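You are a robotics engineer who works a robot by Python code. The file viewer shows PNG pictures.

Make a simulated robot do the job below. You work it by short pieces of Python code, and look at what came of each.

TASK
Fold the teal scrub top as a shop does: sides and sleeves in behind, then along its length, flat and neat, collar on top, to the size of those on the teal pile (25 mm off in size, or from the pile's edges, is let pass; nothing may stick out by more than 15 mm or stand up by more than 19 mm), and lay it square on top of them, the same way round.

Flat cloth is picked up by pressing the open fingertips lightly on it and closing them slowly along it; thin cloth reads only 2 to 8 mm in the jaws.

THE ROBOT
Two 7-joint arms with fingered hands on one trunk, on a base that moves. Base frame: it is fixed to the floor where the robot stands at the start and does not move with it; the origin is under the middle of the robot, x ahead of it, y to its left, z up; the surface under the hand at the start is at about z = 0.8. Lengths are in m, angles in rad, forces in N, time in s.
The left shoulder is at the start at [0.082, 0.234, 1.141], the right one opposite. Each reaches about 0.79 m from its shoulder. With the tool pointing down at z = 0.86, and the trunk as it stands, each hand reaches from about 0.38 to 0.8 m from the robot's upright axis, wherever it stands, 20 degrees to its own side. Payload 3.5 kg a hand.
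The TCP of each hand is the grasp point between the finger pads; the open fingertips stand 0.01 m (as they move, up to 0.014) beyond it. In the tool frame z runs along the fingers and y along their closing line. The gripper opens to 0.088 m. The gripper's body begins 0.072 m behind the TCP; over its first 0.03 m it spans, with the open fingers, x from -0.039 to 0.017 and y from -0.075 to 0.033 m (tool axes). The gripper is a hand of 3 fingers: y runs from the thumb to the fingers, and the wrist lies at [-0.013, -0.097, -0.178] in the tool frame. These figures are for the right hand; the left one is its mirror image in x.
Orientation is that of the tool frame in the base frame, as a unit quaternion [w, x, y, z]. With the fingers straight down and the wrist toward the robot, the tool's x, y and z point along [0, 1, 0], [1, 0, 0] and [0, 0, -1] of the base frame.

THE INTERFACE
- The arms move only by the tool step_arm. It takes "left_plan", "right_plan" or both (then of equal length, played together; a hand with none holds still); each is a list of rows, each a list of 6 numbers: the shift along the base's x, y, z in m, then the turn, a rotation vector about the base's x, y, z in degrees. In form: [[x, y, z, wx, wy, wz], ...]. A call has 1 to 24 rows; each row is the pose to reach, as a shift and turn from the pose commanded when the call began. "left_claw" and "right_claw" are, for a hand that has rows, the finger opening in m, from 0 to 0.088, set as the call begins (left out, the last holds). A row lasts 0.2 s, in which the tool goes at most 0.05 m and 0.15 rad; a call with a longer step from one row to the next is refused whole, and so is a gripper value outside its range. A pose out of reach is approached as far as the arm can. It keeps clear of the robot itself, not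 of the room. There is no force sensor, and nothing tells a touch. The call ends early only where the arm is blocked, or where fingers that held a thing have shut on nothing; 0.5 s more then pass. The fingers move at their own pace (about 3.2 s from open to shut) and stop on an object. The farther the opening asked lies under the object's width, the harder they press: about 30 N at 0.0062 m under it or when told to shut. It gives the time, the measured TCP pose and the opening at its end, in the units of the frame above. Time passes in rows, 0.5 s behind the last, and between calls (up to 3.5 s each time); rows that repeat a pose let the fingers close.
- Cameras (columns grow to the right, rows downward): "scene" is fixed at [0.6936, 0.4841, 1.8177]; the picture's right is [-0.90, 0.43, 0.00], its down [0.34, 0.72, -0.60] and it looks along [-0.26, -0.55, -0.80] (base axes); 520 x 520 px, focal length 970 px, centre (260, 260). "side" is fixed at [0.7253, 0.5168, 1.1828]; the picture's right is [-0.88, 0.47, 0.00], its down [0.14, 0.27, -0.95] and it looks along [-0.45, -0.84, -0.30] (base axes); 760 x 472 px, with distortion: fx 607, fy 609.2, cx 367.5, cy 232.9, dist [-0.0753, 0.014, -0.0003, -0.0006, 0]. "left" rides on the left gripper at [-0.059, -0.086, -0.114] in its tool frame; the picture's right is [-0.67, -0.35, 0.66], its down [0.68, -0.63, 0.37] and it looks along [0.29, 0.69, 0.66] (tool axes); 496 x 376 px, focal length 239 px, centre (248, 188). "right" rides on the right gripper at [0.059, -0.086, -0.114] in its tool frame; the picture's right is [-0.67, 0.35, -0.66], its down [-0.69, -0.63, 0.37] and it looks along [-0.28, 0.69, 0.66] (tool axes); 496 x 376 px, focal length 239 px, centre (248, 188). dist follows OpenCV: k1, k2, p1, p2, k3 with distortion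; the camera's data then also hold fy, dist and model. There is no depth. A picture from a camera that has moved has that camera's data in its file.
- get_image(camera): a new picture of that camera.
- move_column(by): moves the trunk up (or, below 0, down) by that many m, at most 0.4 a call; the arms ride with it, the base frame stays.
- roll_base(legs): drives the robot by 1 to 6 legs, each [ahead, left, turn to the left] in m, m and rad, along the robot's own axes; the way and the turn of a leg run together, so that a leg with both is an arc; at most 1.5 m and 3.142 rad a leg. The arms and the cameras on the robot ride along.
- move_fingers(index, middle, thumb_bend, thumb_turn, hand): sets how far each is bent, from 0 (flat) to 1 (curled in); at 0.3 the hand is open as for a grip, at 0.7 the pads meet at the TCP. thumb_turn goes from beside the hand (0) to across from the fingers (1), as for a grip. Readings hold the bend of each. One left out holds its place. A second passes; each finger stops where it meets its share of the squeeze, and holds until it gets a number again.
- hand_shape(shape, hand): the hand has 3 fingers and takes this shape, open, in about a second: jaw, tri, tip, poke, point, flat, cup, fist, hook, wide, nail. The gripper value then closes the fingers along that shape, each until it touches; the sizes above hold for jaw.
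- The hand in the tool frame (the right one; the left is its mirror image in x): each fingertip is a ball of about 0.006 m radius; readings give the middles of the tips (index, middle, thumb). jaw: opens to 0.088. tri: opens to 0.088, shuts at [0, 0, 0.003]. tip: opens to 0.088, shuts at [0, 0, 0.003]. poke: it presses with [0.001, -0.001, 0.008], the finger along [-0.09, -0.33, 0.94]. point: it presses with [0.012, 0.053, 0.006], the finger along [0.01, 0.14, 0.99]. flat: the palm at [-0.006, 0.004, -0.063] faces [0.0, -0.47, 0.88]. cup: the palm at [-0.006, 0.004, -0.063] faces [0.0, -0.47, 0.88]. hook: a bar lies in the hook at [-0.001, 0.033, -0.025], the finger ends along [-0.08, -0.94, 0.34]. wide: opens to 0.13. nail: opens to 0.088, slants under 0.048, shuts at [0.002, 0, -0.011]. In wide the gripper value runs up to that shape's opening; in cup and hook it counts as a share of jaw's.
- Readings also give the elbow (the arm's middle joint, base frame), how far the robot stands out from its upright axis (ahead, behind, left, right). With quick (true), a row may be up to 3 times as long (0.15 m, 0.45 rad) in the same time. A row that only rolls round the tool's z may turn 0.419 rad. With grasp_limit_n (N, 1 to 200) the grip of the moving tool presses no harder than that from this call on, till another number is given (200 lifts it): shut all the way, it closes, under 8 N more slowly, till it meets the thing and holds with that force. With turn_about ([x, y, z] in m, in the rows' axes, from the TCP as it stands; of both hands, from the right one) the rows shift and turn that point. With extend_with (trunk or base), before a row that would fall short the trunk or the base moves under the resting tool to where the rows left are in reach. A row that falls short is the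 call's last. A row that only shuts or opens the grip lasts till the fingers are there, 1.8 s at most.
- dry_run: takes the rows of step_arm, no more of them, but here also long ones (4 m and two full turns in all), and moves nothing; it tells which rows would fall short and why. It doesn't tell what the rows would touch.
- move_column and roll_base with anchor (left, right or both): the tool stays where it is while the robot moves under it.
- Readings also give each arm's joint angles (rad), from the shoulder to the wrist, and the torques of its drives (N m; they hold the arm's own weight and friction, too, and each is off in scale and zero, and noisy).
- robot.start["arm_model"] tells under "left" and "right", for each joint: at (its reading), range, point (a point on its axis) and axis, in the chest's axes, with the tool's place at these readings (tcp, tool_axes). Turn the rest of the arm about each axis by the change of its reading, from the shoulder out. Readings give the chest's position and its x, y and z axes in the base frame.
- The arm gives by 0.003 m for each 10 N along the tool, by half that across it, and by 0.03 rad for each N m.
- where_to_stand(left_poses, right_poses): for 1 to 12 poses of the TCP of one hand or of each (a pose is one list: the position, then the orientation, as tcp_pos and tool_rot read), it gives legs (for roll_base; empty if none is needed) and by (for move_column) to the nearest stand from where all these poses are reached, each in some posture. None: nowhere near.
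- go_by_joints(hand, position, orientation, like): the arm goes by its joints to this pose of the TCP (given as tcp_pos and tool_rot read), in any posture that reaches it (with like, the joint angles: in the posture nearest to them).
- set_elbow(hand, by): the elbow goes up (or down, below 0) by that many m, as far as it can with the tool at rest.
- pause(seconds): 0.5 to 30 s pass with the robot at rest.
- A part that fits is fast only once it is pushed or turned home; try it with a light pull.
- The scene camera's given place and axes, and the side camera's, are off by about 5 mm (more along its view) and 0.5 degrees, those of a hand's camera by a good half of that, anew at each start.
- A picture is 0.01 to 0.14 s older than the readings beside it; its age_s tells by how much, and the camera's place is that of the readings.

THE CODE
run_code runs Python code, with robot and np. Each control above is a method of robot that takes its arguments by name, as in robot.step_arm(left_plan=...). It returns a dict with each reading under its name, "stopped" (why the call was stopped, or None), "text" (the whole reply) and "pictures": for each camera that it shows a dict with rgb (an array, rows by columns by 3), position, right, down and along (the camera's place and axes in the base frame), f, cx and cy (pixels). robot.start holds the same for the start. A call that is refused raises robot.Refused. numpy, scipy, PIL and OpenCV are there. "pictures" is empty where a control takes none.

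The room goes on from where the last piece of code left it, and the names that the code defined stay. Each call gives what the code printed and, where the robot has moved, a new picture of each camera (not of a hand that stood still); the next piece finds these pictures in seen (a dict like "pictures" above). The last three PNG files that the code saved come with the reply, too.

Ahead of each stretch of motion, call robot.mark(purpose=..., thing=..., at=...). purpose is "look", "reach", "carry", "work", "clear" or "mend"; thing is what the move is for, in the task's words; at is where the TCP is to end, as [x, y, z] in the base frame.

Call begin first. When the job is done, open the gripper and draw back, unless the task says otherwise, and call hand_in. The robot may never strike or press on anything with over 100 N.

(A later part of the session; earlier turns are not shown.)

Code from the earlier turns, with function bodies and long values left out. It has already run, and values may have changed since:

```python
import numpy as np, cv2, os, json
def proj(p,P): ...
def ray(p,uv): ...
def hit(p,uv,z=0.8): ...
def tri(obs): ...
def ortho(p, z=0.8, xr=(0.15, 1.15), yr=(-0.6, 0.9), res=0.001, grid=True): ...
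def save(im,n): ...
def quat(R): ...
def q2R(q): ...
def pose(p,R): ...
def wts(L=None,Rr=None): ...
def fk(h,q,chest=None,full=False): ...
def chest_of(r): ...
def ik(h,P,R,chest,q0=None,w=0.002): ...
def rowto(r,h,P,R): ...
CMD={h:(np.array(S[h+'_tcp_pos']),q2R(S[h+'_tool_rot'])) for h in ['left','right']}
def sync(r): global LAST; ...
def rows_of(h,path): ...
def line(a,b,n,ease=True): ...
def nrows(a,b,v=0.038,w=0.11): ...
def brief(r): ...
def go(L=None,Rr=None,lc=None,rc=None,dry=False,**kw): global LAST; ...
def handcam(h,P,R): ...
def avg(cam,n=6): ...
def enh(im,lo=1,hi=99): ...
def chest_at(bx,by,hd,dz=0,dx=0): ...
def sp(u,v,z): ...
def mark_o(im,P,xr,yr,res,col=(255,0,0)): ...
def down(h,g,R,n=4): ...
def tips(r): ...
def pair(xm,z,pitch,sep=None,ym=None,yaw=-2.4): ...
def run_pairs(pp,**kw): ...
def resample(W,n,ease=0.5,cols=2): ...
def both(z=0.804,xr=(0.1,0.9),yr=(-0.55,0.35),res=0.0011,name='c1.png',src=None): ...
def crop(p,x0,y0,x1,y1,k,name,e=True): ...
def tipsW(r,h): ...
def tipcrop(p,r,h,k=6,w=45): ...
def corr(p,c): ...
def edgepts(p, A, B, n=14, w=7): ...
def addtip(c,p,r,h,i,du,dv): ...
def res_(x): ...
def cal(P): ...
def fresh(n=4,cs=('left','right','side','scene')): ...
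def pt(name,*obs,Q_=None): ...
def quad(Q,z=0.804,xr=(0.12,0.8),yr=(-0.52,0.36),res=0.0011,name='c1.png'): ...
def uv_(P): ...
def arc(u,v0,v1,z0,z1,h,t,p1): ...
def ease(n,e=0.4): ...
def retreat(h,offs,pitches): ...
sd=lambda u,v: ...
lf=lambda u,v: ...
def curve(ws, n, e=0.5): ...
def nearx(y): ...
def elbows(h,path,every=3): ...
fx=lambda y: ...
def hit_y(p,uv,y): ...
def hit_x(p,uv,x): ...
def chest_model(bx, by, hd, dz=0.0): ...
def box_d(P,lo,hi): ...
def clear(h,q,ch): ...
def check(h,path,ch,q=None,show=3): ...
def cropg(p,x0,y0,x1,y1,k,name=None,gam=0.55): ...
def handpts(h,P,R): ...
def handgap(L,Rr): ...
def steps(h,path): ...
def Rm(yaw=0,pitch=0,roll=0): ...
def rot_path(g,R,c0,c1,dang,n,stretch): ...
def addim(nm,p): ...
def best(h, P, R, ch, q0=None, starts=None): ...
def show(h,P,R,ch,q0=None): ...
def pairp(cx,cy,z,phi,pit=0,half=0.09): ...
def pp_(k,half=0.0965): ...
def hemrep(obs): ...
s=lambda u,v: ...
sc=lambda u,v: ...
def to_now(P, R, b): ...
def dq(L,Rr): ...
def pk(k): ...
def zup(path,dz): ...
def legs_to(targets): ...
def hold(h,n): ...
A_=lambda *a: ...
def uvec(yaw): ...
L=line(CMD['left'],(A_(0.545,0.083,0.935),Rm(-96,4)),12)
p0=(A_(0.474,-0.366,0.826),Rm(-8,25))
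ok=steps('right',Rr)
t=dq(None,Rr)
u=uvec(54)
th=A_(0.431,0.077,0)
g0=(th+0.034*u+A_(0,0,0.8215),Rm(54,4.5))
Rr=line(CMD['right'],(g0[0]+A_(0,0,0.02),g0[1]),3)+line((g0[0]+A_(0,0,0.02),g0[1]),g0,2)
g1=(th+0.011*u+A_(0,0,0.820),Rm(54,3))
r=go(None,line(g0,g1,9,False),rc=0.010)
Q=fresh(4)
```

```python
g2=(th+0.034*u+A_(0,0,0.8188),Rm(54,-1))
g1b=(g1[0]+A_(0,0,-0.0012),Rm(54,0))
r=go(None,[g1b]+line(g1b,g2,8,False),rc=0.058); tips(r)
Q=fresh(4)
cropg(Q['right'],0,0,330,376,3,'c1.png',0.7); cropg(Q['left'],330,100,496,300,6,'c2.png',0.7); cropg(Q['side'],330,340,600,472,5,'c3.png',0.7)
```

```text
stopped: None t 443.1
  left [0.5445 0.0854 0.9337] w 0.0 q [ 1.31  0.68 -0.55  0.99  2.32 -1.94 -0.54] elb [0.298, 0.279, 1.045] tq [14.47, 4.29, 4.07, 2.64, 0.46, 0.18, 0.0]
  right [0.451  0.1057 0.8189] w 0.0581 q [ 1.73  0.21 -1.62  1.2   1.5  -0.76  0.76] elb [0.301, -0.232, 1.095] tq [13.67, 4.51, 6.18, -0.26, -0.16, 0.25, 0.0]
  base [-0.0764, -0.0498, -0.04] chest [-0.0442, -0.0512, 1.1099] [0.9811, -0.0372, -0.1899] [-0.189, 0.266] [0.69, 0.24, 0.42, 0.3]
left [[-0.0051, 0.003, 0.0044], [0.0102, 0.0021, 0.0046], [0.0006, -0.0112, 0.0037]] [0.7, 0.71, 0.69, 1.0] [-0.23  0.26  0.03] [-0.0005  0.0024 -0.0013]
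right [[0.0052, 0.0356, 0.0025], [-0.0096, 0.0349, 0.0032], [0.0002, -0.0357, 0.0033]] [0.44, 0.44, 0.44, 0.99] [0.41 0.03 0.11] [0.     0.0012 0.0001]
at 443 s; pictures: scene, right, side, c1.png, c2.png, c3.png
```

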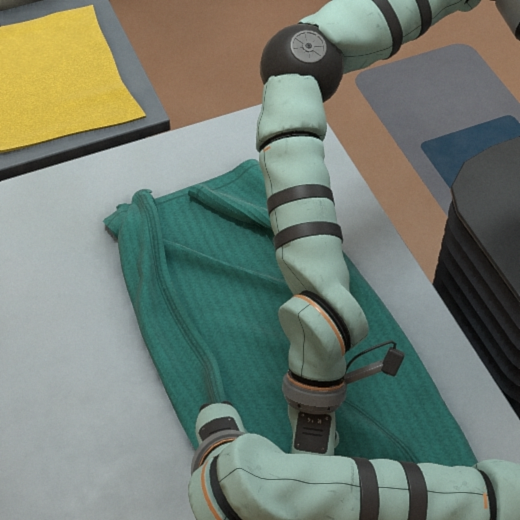

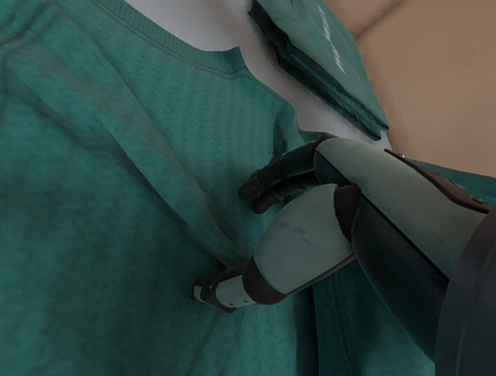

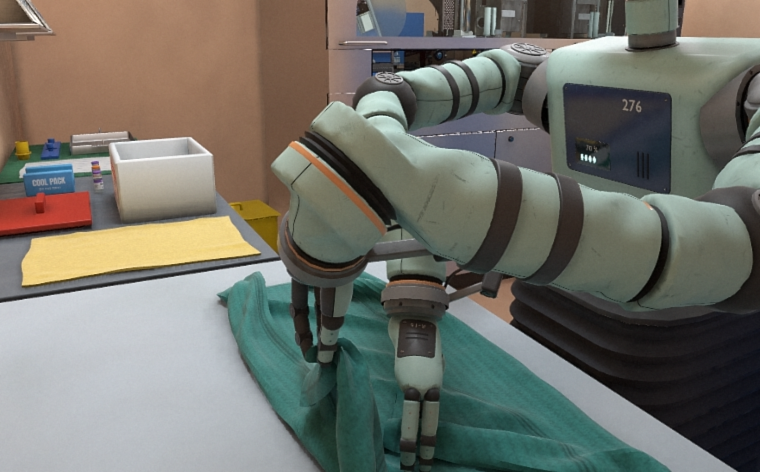

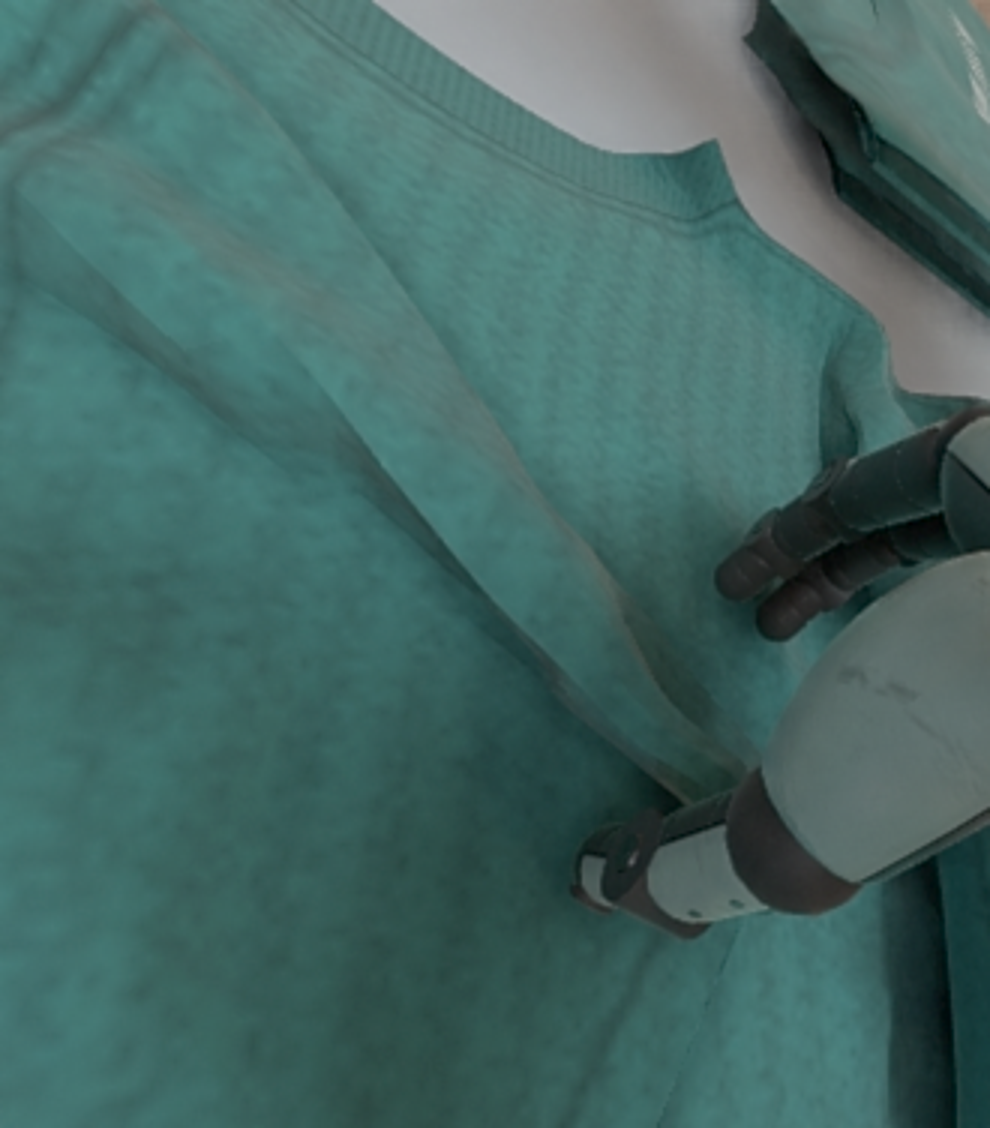

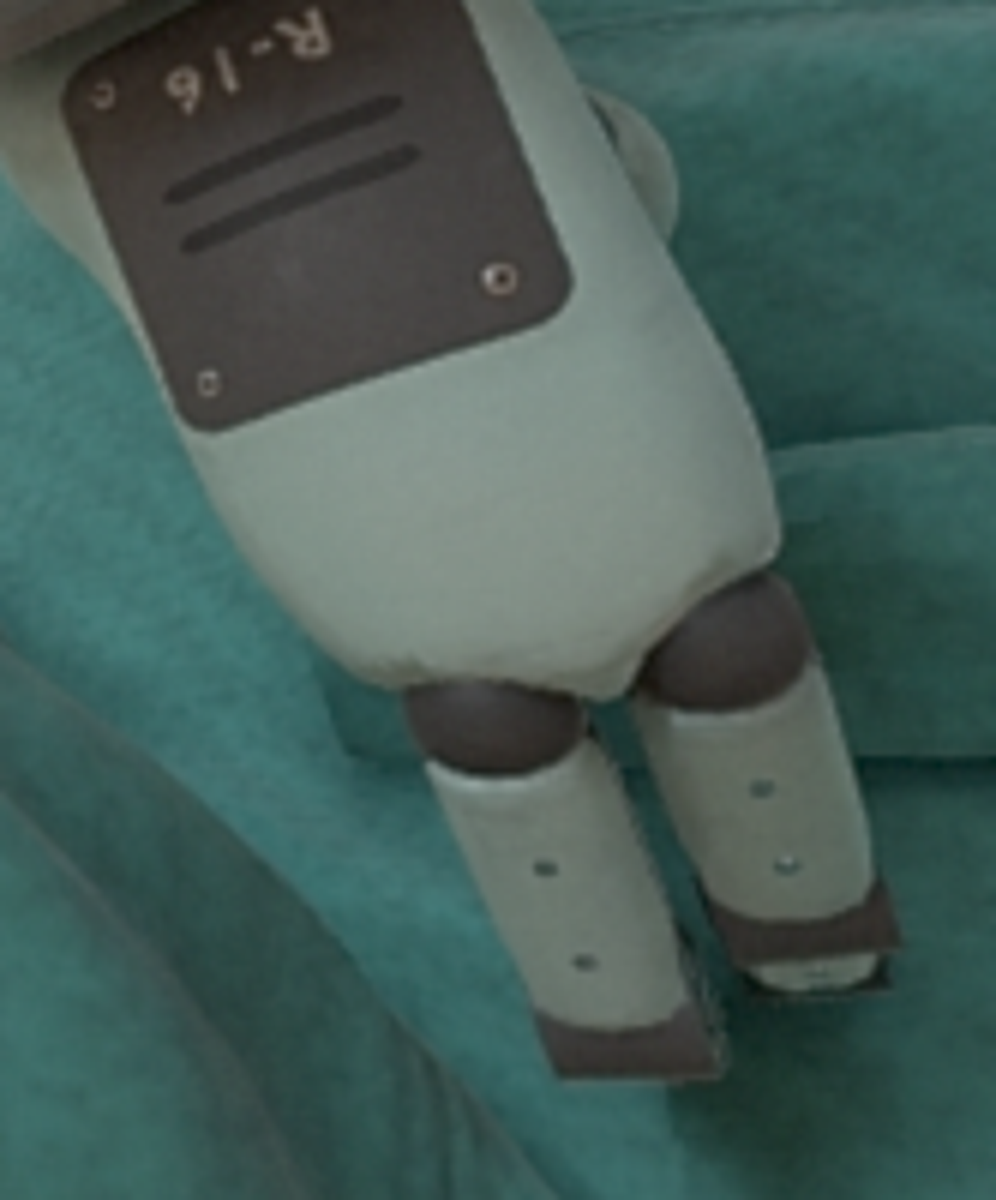

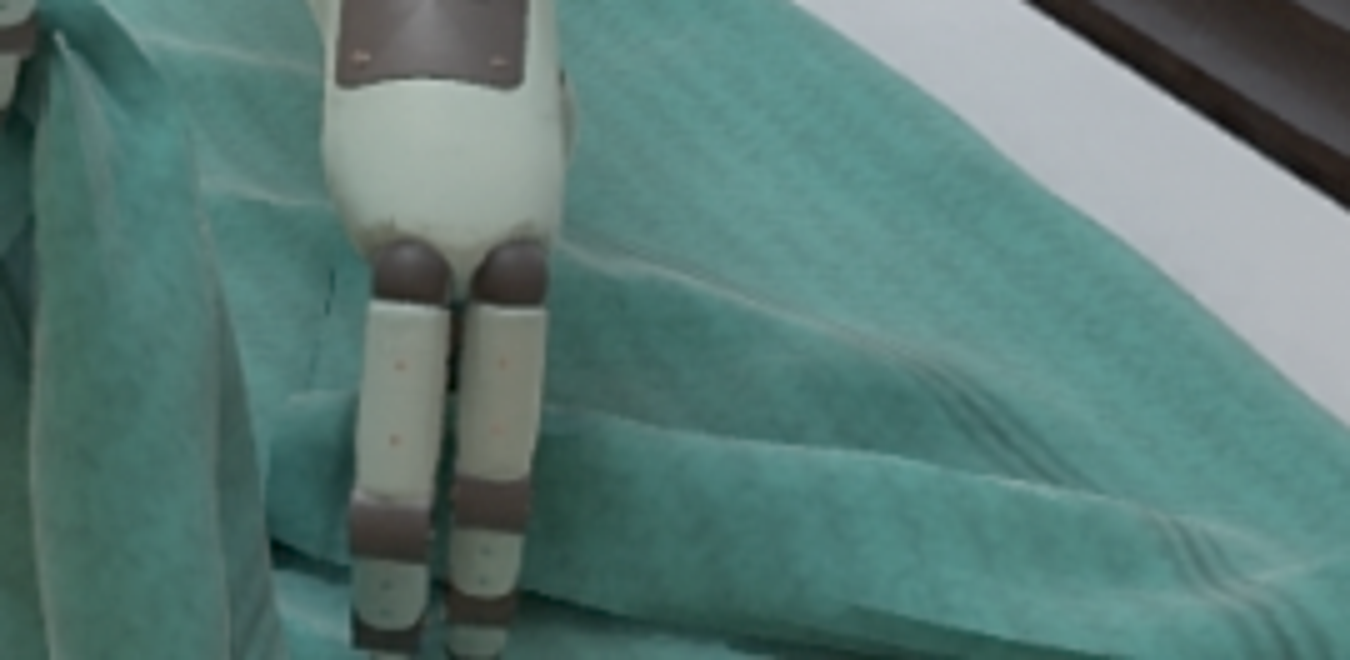

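```python
for nm,uv,z in [('tip',(330+345/6-.5,100+752/6-.5),0.811),('edge1',(330+620/6-.5,100+768/6-.5),0.811),('edge2',(330+990/6-.5,100+758/6-.5),0.811),('crest',(330+880/6-.5,100+435/6-.5),0.827)]:
    X=hit(Q['left'],uv,z); print(nm,np.round(X,3),'along',round(float((X-th)[:2]@u[:2]),3),'across',round(float((X-th)[:2]@[-u[1],u[0]]),3))
for uv in [(330+285/5,340+545/5),(330+540/5,340+592/5),(330+700/5,340+625/5)]:
    X=hit(Q['side'],uv,0.811); print(np.round(X,3),'along',round(float((X-th)[:2]@u[:2]),3),'across',round(float((X-th)[:2]@[-u[1],u[0]]),3))
for uv in [(740/3,760/3),(660/3,660/3),(530/3,480/3)]:
    X=hit(Q['right'],uv,0.811); print(np.round(X,3),'along',round(float((X-th)[:2]@u[:2]),3),'across',round(float((X-th)[:2]@[-u[1],u[0]]),3))
```

```text
tip [0.487 0.081 0.811] along 0.036 across -0.043
edge1 [0.467 0.106 0.811] along 0.045 across -0.011
edge2 [0.442 0.131 0.811] along 0.05 across 0.022
crest [0.42  0.104 0.827] along 0.015 across 0.025
[0.48  0.092 0.811] along 0.042 across -0.031
[0.445 0.127 0.811] along 0.049 across 0.018
[0.424 0.149 0.811] along 0.055 across 0.048
[0.465 0.094 0.811] along 0.034 across -0.017
[0.445 0.115 0.811] along 0.039 across 0.011
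[0.416 0.15  0.811] along 0.05 across 0.055
at 443 s; pictures: none, as the robot has not moved
```

```python
R54=Rm(54,0)
a=(th+0.030*u+A_(0,0,0.838),R54); b=(th+0.015*u+A_(0,0,0.836),R54); c=(th+0.015*u+A_(0,0,0.8145),R54)
Rr=curve([CMD['right'],a,b],6)+line(b,c,3)
r=go(None,Rr,rc=0.023); tips(r)
g2=(th+0.033*u+A_(0,0,0.8145),R54)
r=go(None,line(c,g2,7,False),rc=0.060); tips(r)
Q=fresh(4)
cropg(Q['right'],0,0,330,376,3,'c1.png',0.7); cropg(Q['left'],330,100,496,300,6,'c2.png',0.7); cropg(Q['side'],330,340,600,472,5,'c3.png',0.7)
```

```text
stopped: None t 445.2
  left [0.5444 0.0851 0.9339] w 0.0 q [ 1.31  0.69 -0.55  1.    2.32 -1.94 -0.53] elb [0.298, 0.28, 1.044] tq [14.36, 4.06, 4.18, 2.3, 0.46, 0.18, -0.04]
  right [0.4398 0.0903 0.815 ] w 0.0222 q [ 1.74  0.27 -1.65  1.32  1.4  -0.74  0.86] elb [0.304, -0.251, 1.099] tq [13.34, 4.09, 6.21, -0.47, -0.14, 0.12, 0.0]
  base [-0.0764, -0.0498, -0.04] chest [-0.044, -0.0516, 1.109] [0.9809, -0.0372, -0.191] [-0.189, 0.266] [0.69, 0.24, 0.42, 0.3]
left [[-0.0051, 0.003, 0.0044], [0.0102, 0.0021, 0.0046], [0.0006, -0.0112, 0.0037]] [0.7, 0.71, 0.69, 1.0] [-0.23  0.26  0.03] [-0.0006  0.0021 -0.0011]
right [[0.0051, 0.017, 0.0043], [-0.009, 0.0172, 0.0033], [-0.0004, -0.0192, 0.0022]] [0.6, 0.6, 0.6, 1.0] [-0.04  0.25  0.25] [-0.      0.0012  0.0005]
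stopped: None t 447.1
  left [0.5445 0.0853 0.9337] w 0.0 q [ 1.31  0.69 -0.55  1.    2.32 -1.94 -0.53] elb [0.298, 0.28, 1.044] tq [14.51, 4.15, 4.21, 2.59, 0.47, 0.17, 0.0]
  right [0.4504 0.1048 0.8147] w 0.0609 q [ 1.73  0.22 -1.64  1.21  1.47 -0.74  0.78] elb [0.301, -0.2341, 1.093] tq [13.97, 3.83, 5.92, -0.35, -0.15, 0.2, -0.01]
  base [-0.0764, -0.0498, -0.04] chest [-0.0439, -0.0514, 1.109] [0.9809, -0.0372, -0.1911] [-0.189, 0.266] [0.69, 0.24, 0.42, 0.3]
left [[-0.0051, 0.003, 0.0044], [0.0102, 0.0021, 0.0046], [0.0006, -0.0112, 0.0037]] [0.7, 0.71, 0.69, 1.0] [-0.23  0.26  0.03] [-0.0005  0.0023 -0.0013]
right [[0.0043, 0.0359, 0.0042], [-0.0085, 0.0362, 0.0032], [0.0, -0.038, 0.0034]] [0.43, 0.43, 0.42, 0.99] [-0.04  0.25  0.25] [0.     0.0011 0.0002]
at 447 s; pictures: scene, right, side, c1.png, c2.png, c3.png
```

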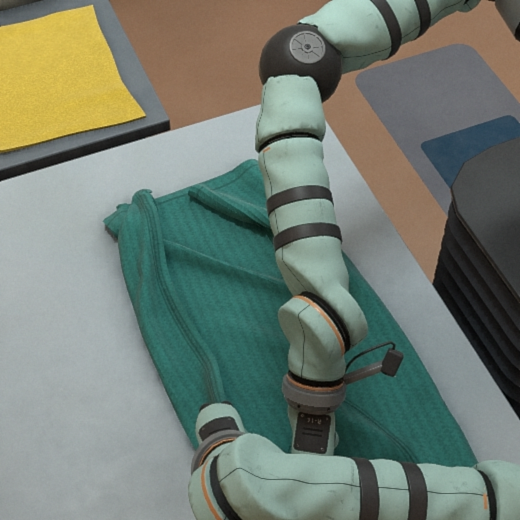

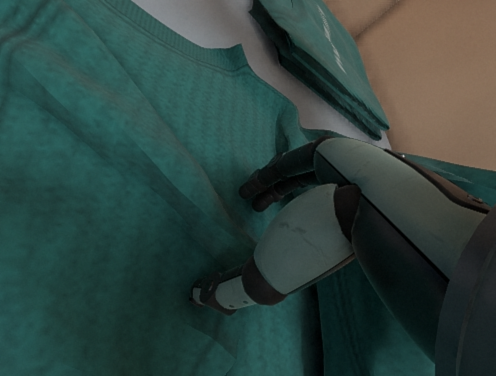

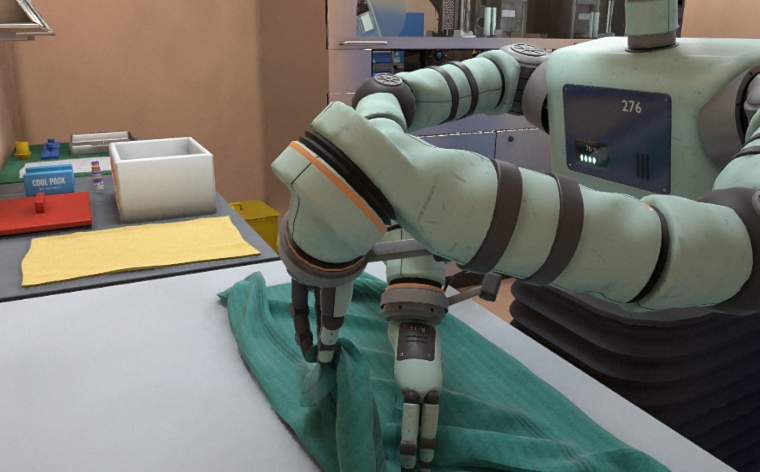

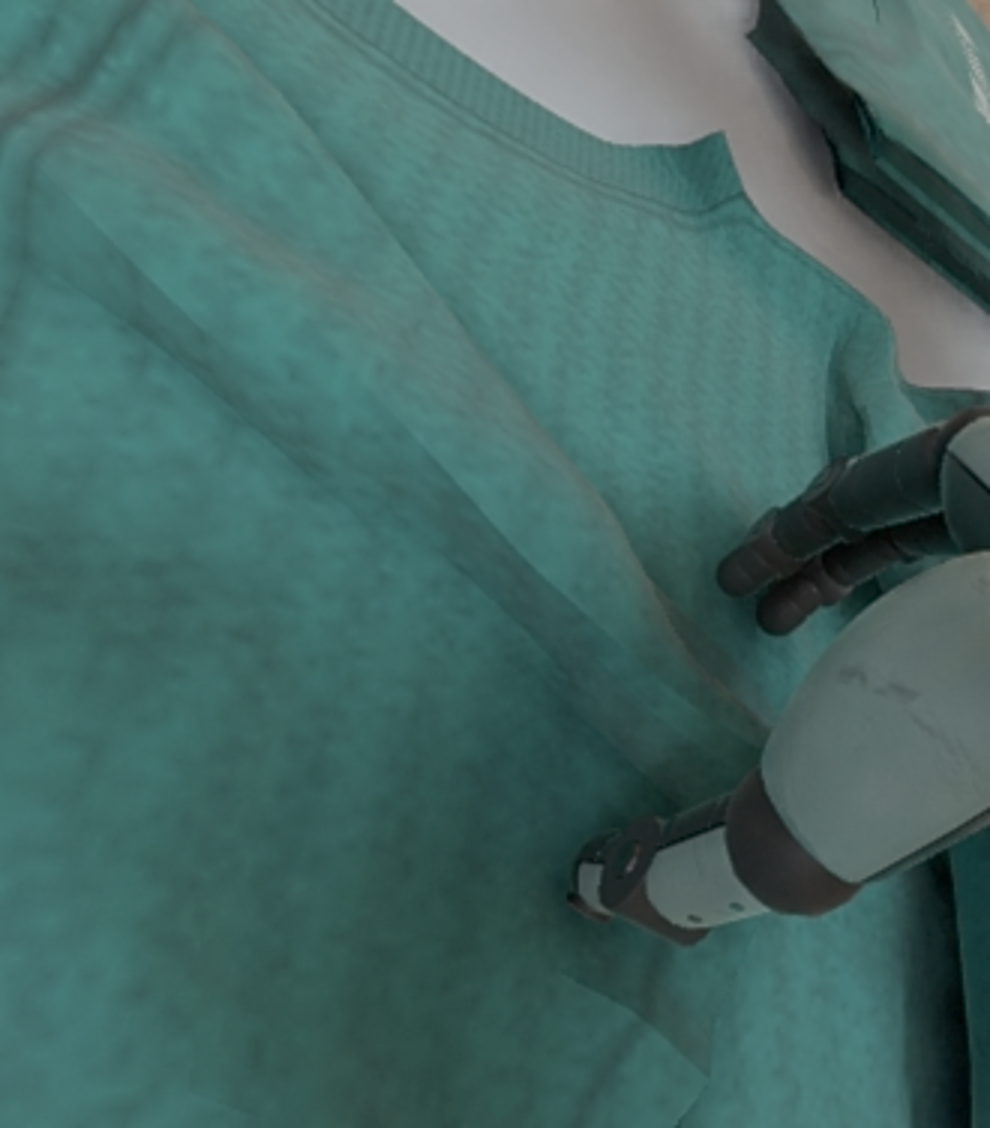

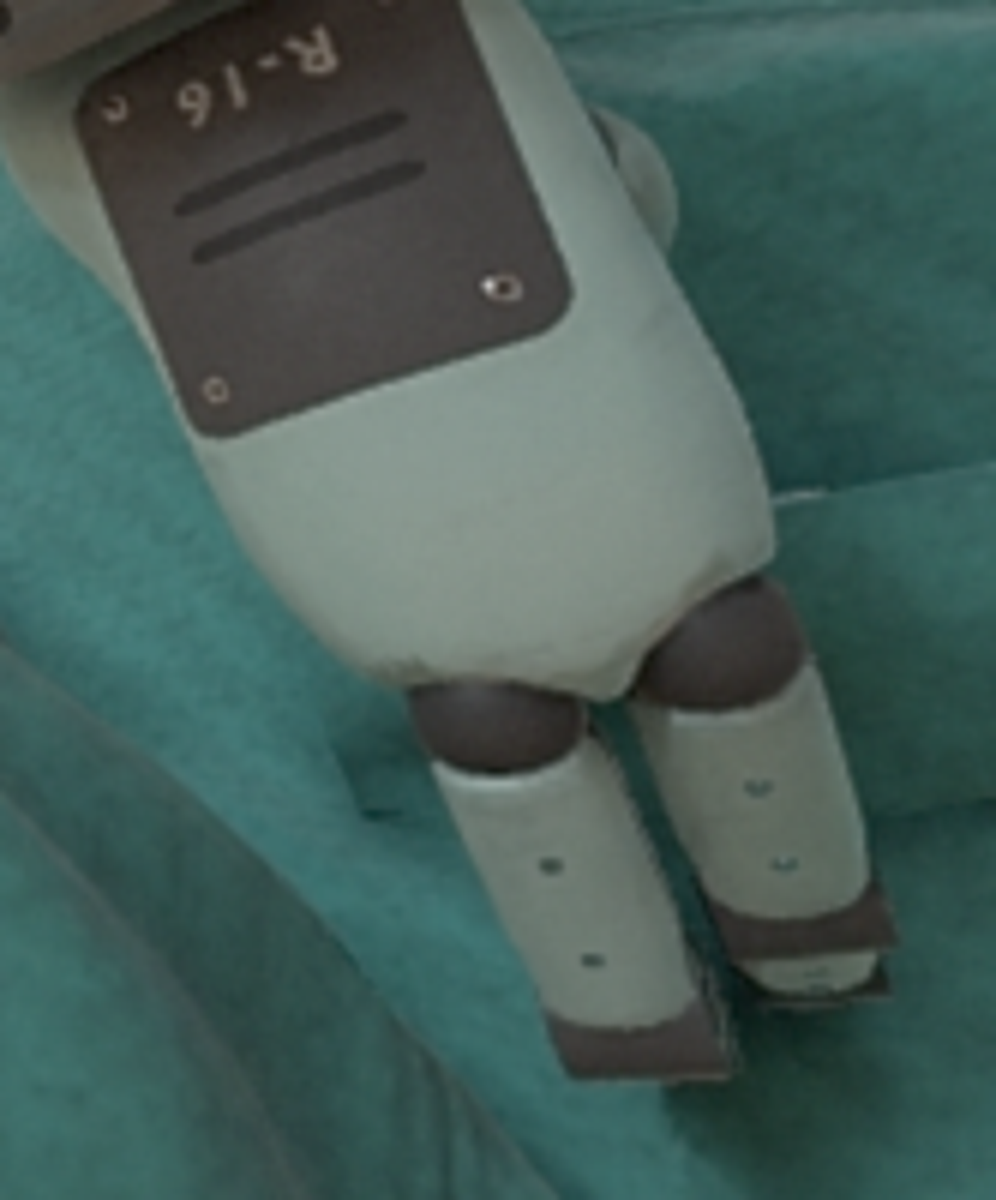

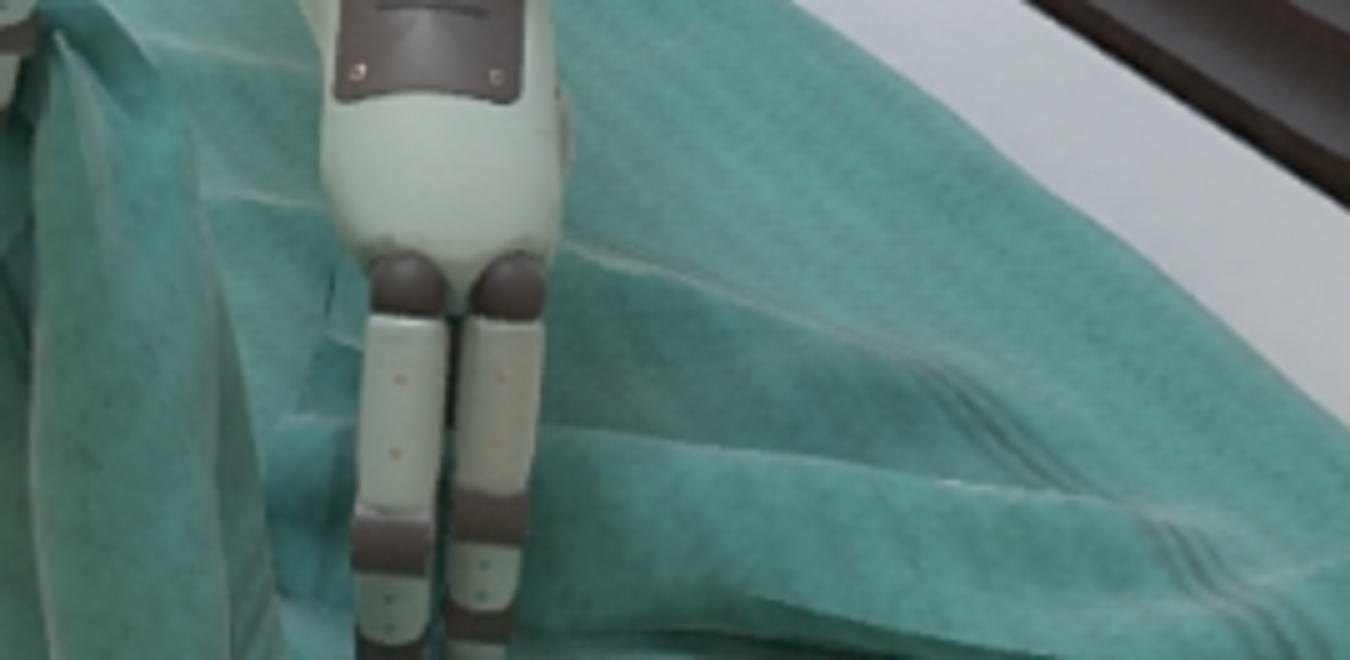

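```python
robot.mark(purpose='mend',thing='near flap hem corner of the teal scrub top',at=[0.40,-0.335,0.875])
Rr=curve([CMD['right'],(CMD['right'][0]+A_(-0.003,-0.004,0.035),R54),(A_(0.42,0.0,0.885),Rm(45,2)),(A_(0.40,-0.22,0.895),Rm(10,2)),(A_(0.395,-0.335,0.878),Rm(-10,0))],18)
ok=steps('right',Rr); t=dq(None,Rr); print(ok,t); handgap([CMD['left']]*len(Rr),Rr)
if ok and 'every row' in t:
    r=go(None,Rr,rc=0.04); tips(r)
    Q=fresh(4)
    quad(Q,0.81,(0.15,0.66),(-0.44,0.36),0.001,'c1.png')
    cropg(Q['right'],0,0,330,376,3,'c2.png',0.7)
    save(np.hstack([cropg(Q['scene'],80,140,340,330,3,None,0.7),cropg(Q['left'],236,0,496,190,3,None,0.7)]),'c3.png')
```

```text
right 18 max step 0.034 0.092
True every row is in reach
hand gap [0.051 0.041 0.037 0.039 0.052 0.069 0.079 0.095 0.119 0.148 0.18  0.211
 0.238 0.263 0.286 0.307 0.325 0.335]
stopped: None t 451.7
  left [0.5444 0.084  0.9339] w 0.0 q [ 1.32  0.69 -0.55  0.99  2.32 -1.94 -0.53] elb [0.299, 0.28, 1.044] tq [14.57, 4.02, 4.12, 2.61, 0.46, 0.17, 0.01]
  right [ 0.395  -0.3342  0.8781] w 0.0376 q [ 1.72  1.48 -1.79  2.28  1.12 -1.22  1.96] elb [0.151, -0.546, 1.184] tq [8.07, 2.92, 5.84, -0.25, -0.29, -0.17, -0.01]
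  base [-0.0764, -0.0498, -0.04] chest [-0.0441, -0.0531, 1.1079] [0.9807, -0.0369, -0.192] [-0.189, 0.266] [0.69, 0.24, 0.42, 0.56]
left [[-0.0051, 0.003, 0.0044], [0.0102, 0.0021, 0.0046], [0.0006, -0.0112, 0.0037]] [0.7, 0.71, 0.69, 1.0] [-0.12  0.26  0.03] [-0.0006  0.001  -0.0011]
right [[0.0054, 0.0259, 0.0028], [-0.0092, 0.0252, 0.0027], [0.0, -0.0262, 0.0032]] [0.52, 0.52, 0.54, 1.0] [0.25 0.06 0.1 ] [0.     0.0008 0.0001]
at 452 s; pictures: scene, right, side, c1.png, c2.png, c3.png
```

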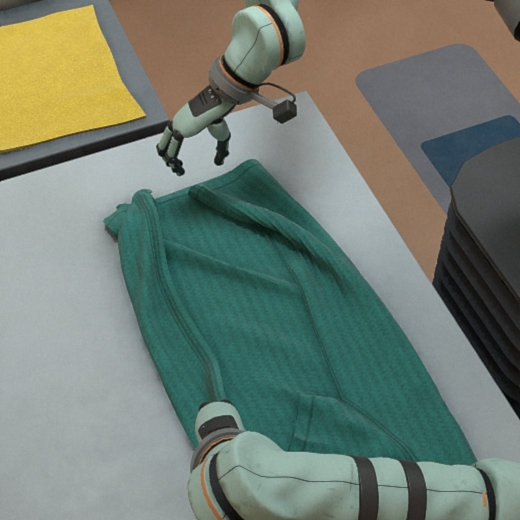

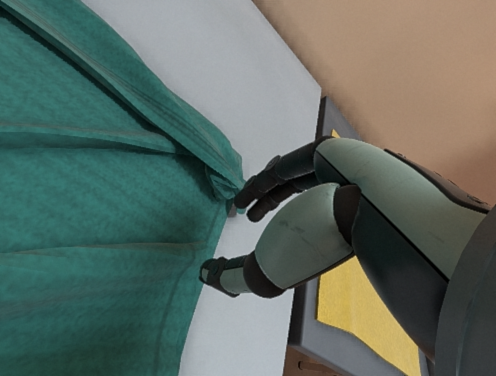

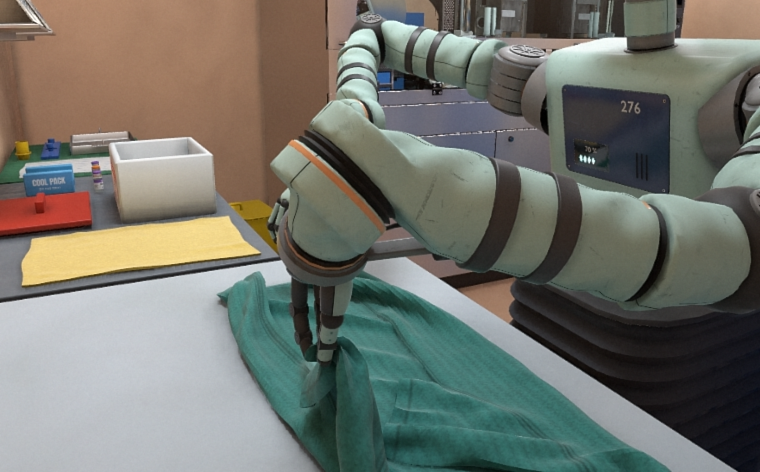

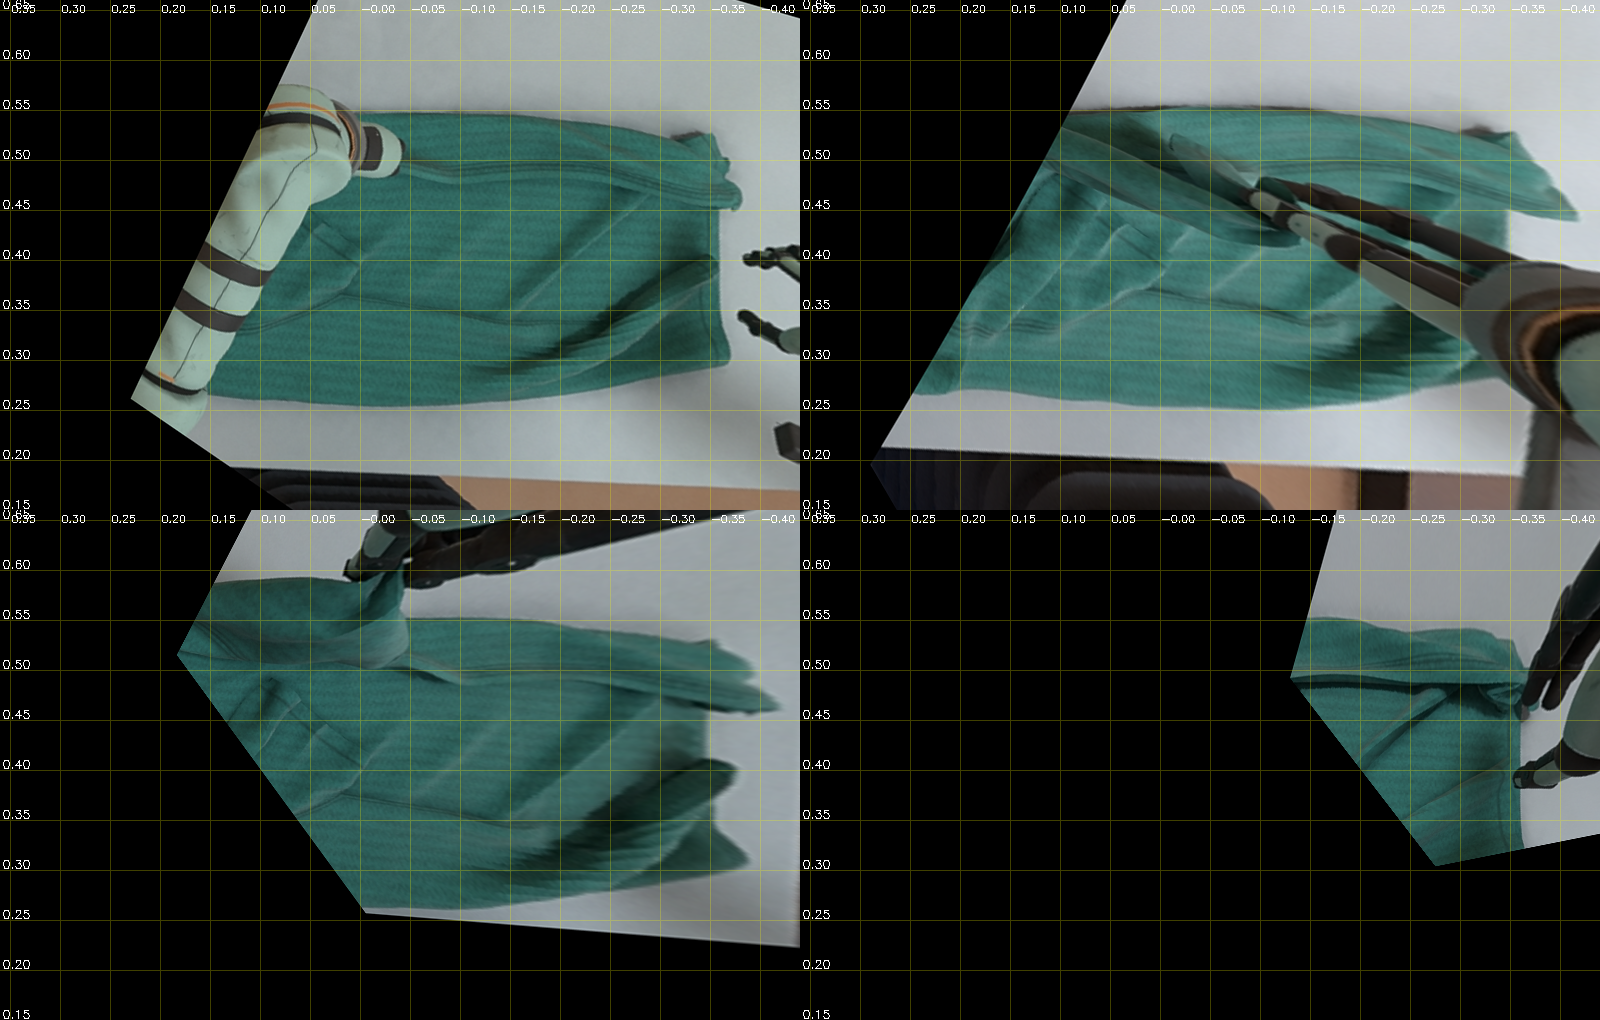

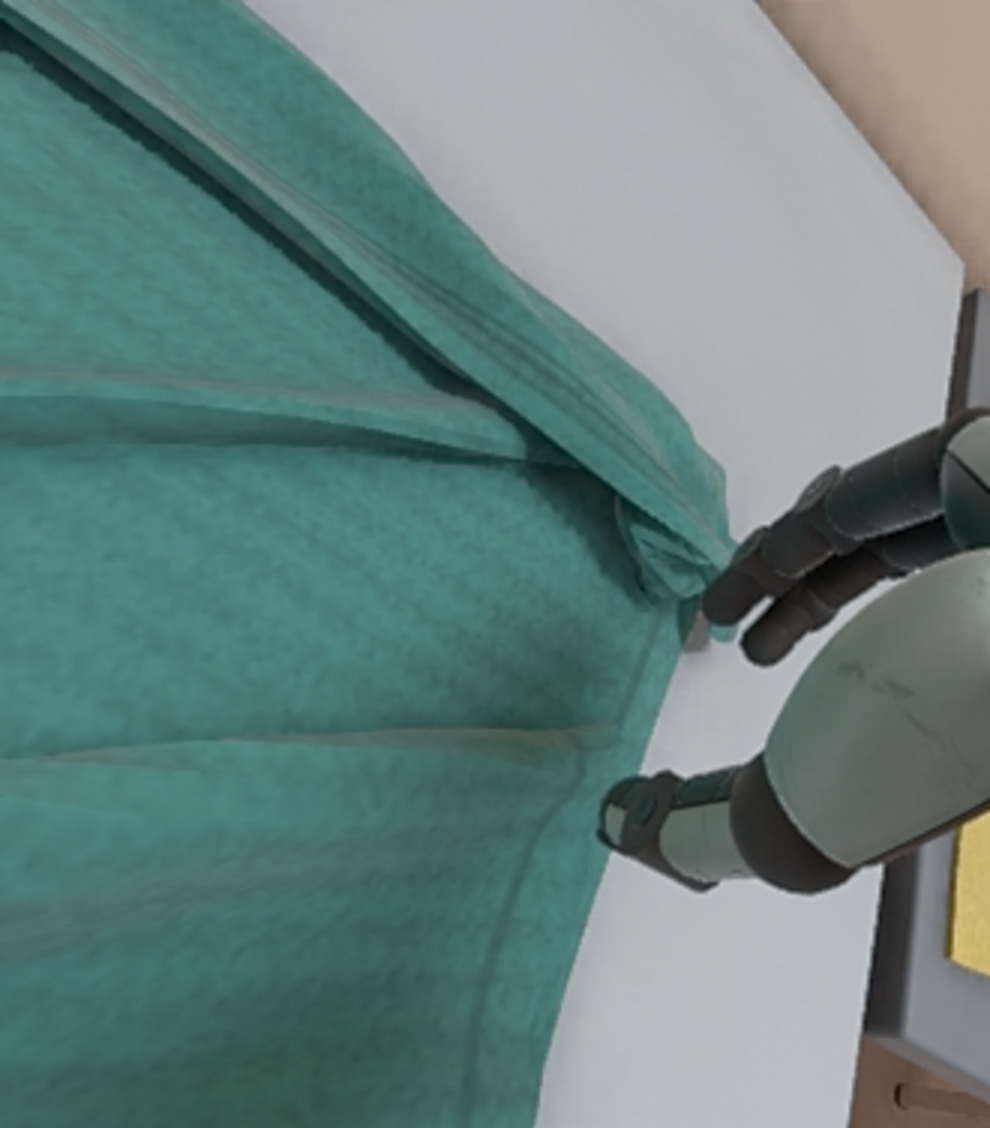

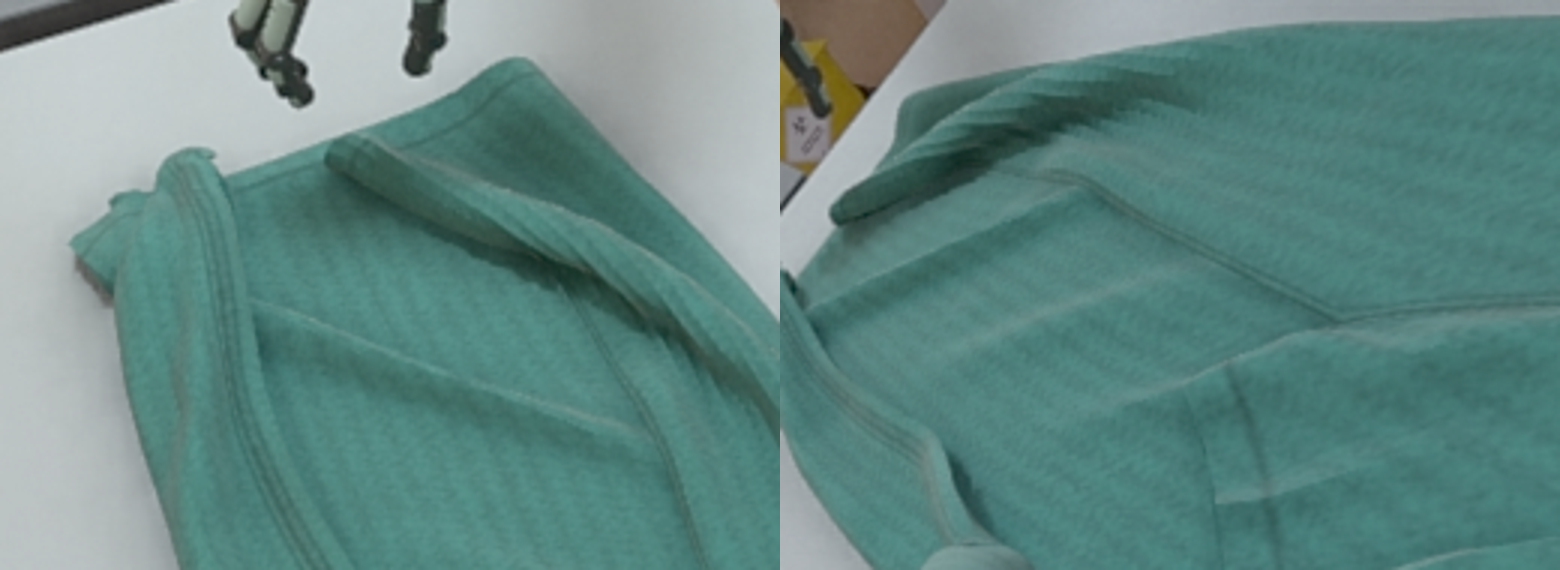

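```python
Rp=Rm(-8,-7)
s0=(A_(0.389,-0.322,0.826),Rp); s1=(A_(0.345,-0.327,0.825),Rp); s2=(A_(0.305,-0.332,0.8235),Rp)
Rr=line(CMD['right'],s0,4)+line(s0,s1,5,False)+line(s1,s2,5,False)
ok=steps('right',Rr); t=dq(None,Rr); print(ok,t)
if ok and 'every row' in t:
    r=go(None,Rr); tips(r)
    Q=fresh(4)
    quad(Q,0.81,(0.15,0.66),(-0.44,0.36),0.001,'c1.png')
    cropg(Q['right'],0,0,330,376,3,'c2.png',0.7)
    save(np.hstack([cropg(Q['scene'],80,140,340,330,3,None,0.7),cropg(Q['left'],236,0,496,190,3,None,0.7)]),'c3.png')
```

```text
right 14 max step 0.016 0.038
True every row is in reach
stopped: None t 455.0
  left [0.5444 0.0839 0.9338] w 0.0 q [ 1.32  0.68 -0.55  0.99  2.32 -1.94 -0.54] elb [0.299, 0.279, 1.044] tq [14.86, 4.6, 4.01, 2.64, 0.5, 0.12, 0.0]
  right [ 0.3051 -0.3306  0.8235] w 0.0376 q [ 1.57  1.52 -1.87  2.47  0.96 -1.25  2.09] elb [0.134, -0.559, 1.165] tq [7.19, 4.19, 4.9, 0.88, -0.2, -0.15, -0.07]
  base [-0.0764, -0.0498, -0.04] chest [-0.0448, -0.0532, 1.1088] [0.981, -0.0369, -0.1906] [-0.189, 0.266] [0.69, 0.24, 0.42, 0.57]
left [[-0.0051, 0.003, 0.0044], [0.0102, 0.0021, 0.0046], [0.0006, -0.0112, 0.0037]] [0.7, 0.71, 0.69, 1.0] [-0.12  0.26  0.03] [-0.0006  0.0009 -0.0012]
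right [[0.0054, 0.0259, 0.0028], [-0.0087, 0.0259, 0.003], [0.0, -0.0262, 0.0032]] [0.52, 0.52, 0.54, 1.0] [-0.09 -0.08  0.04] [0.0001 0.0014 0.    ]
at 455 s; pictures: scene, right, side, c1.png, c2.png, c3.png
```

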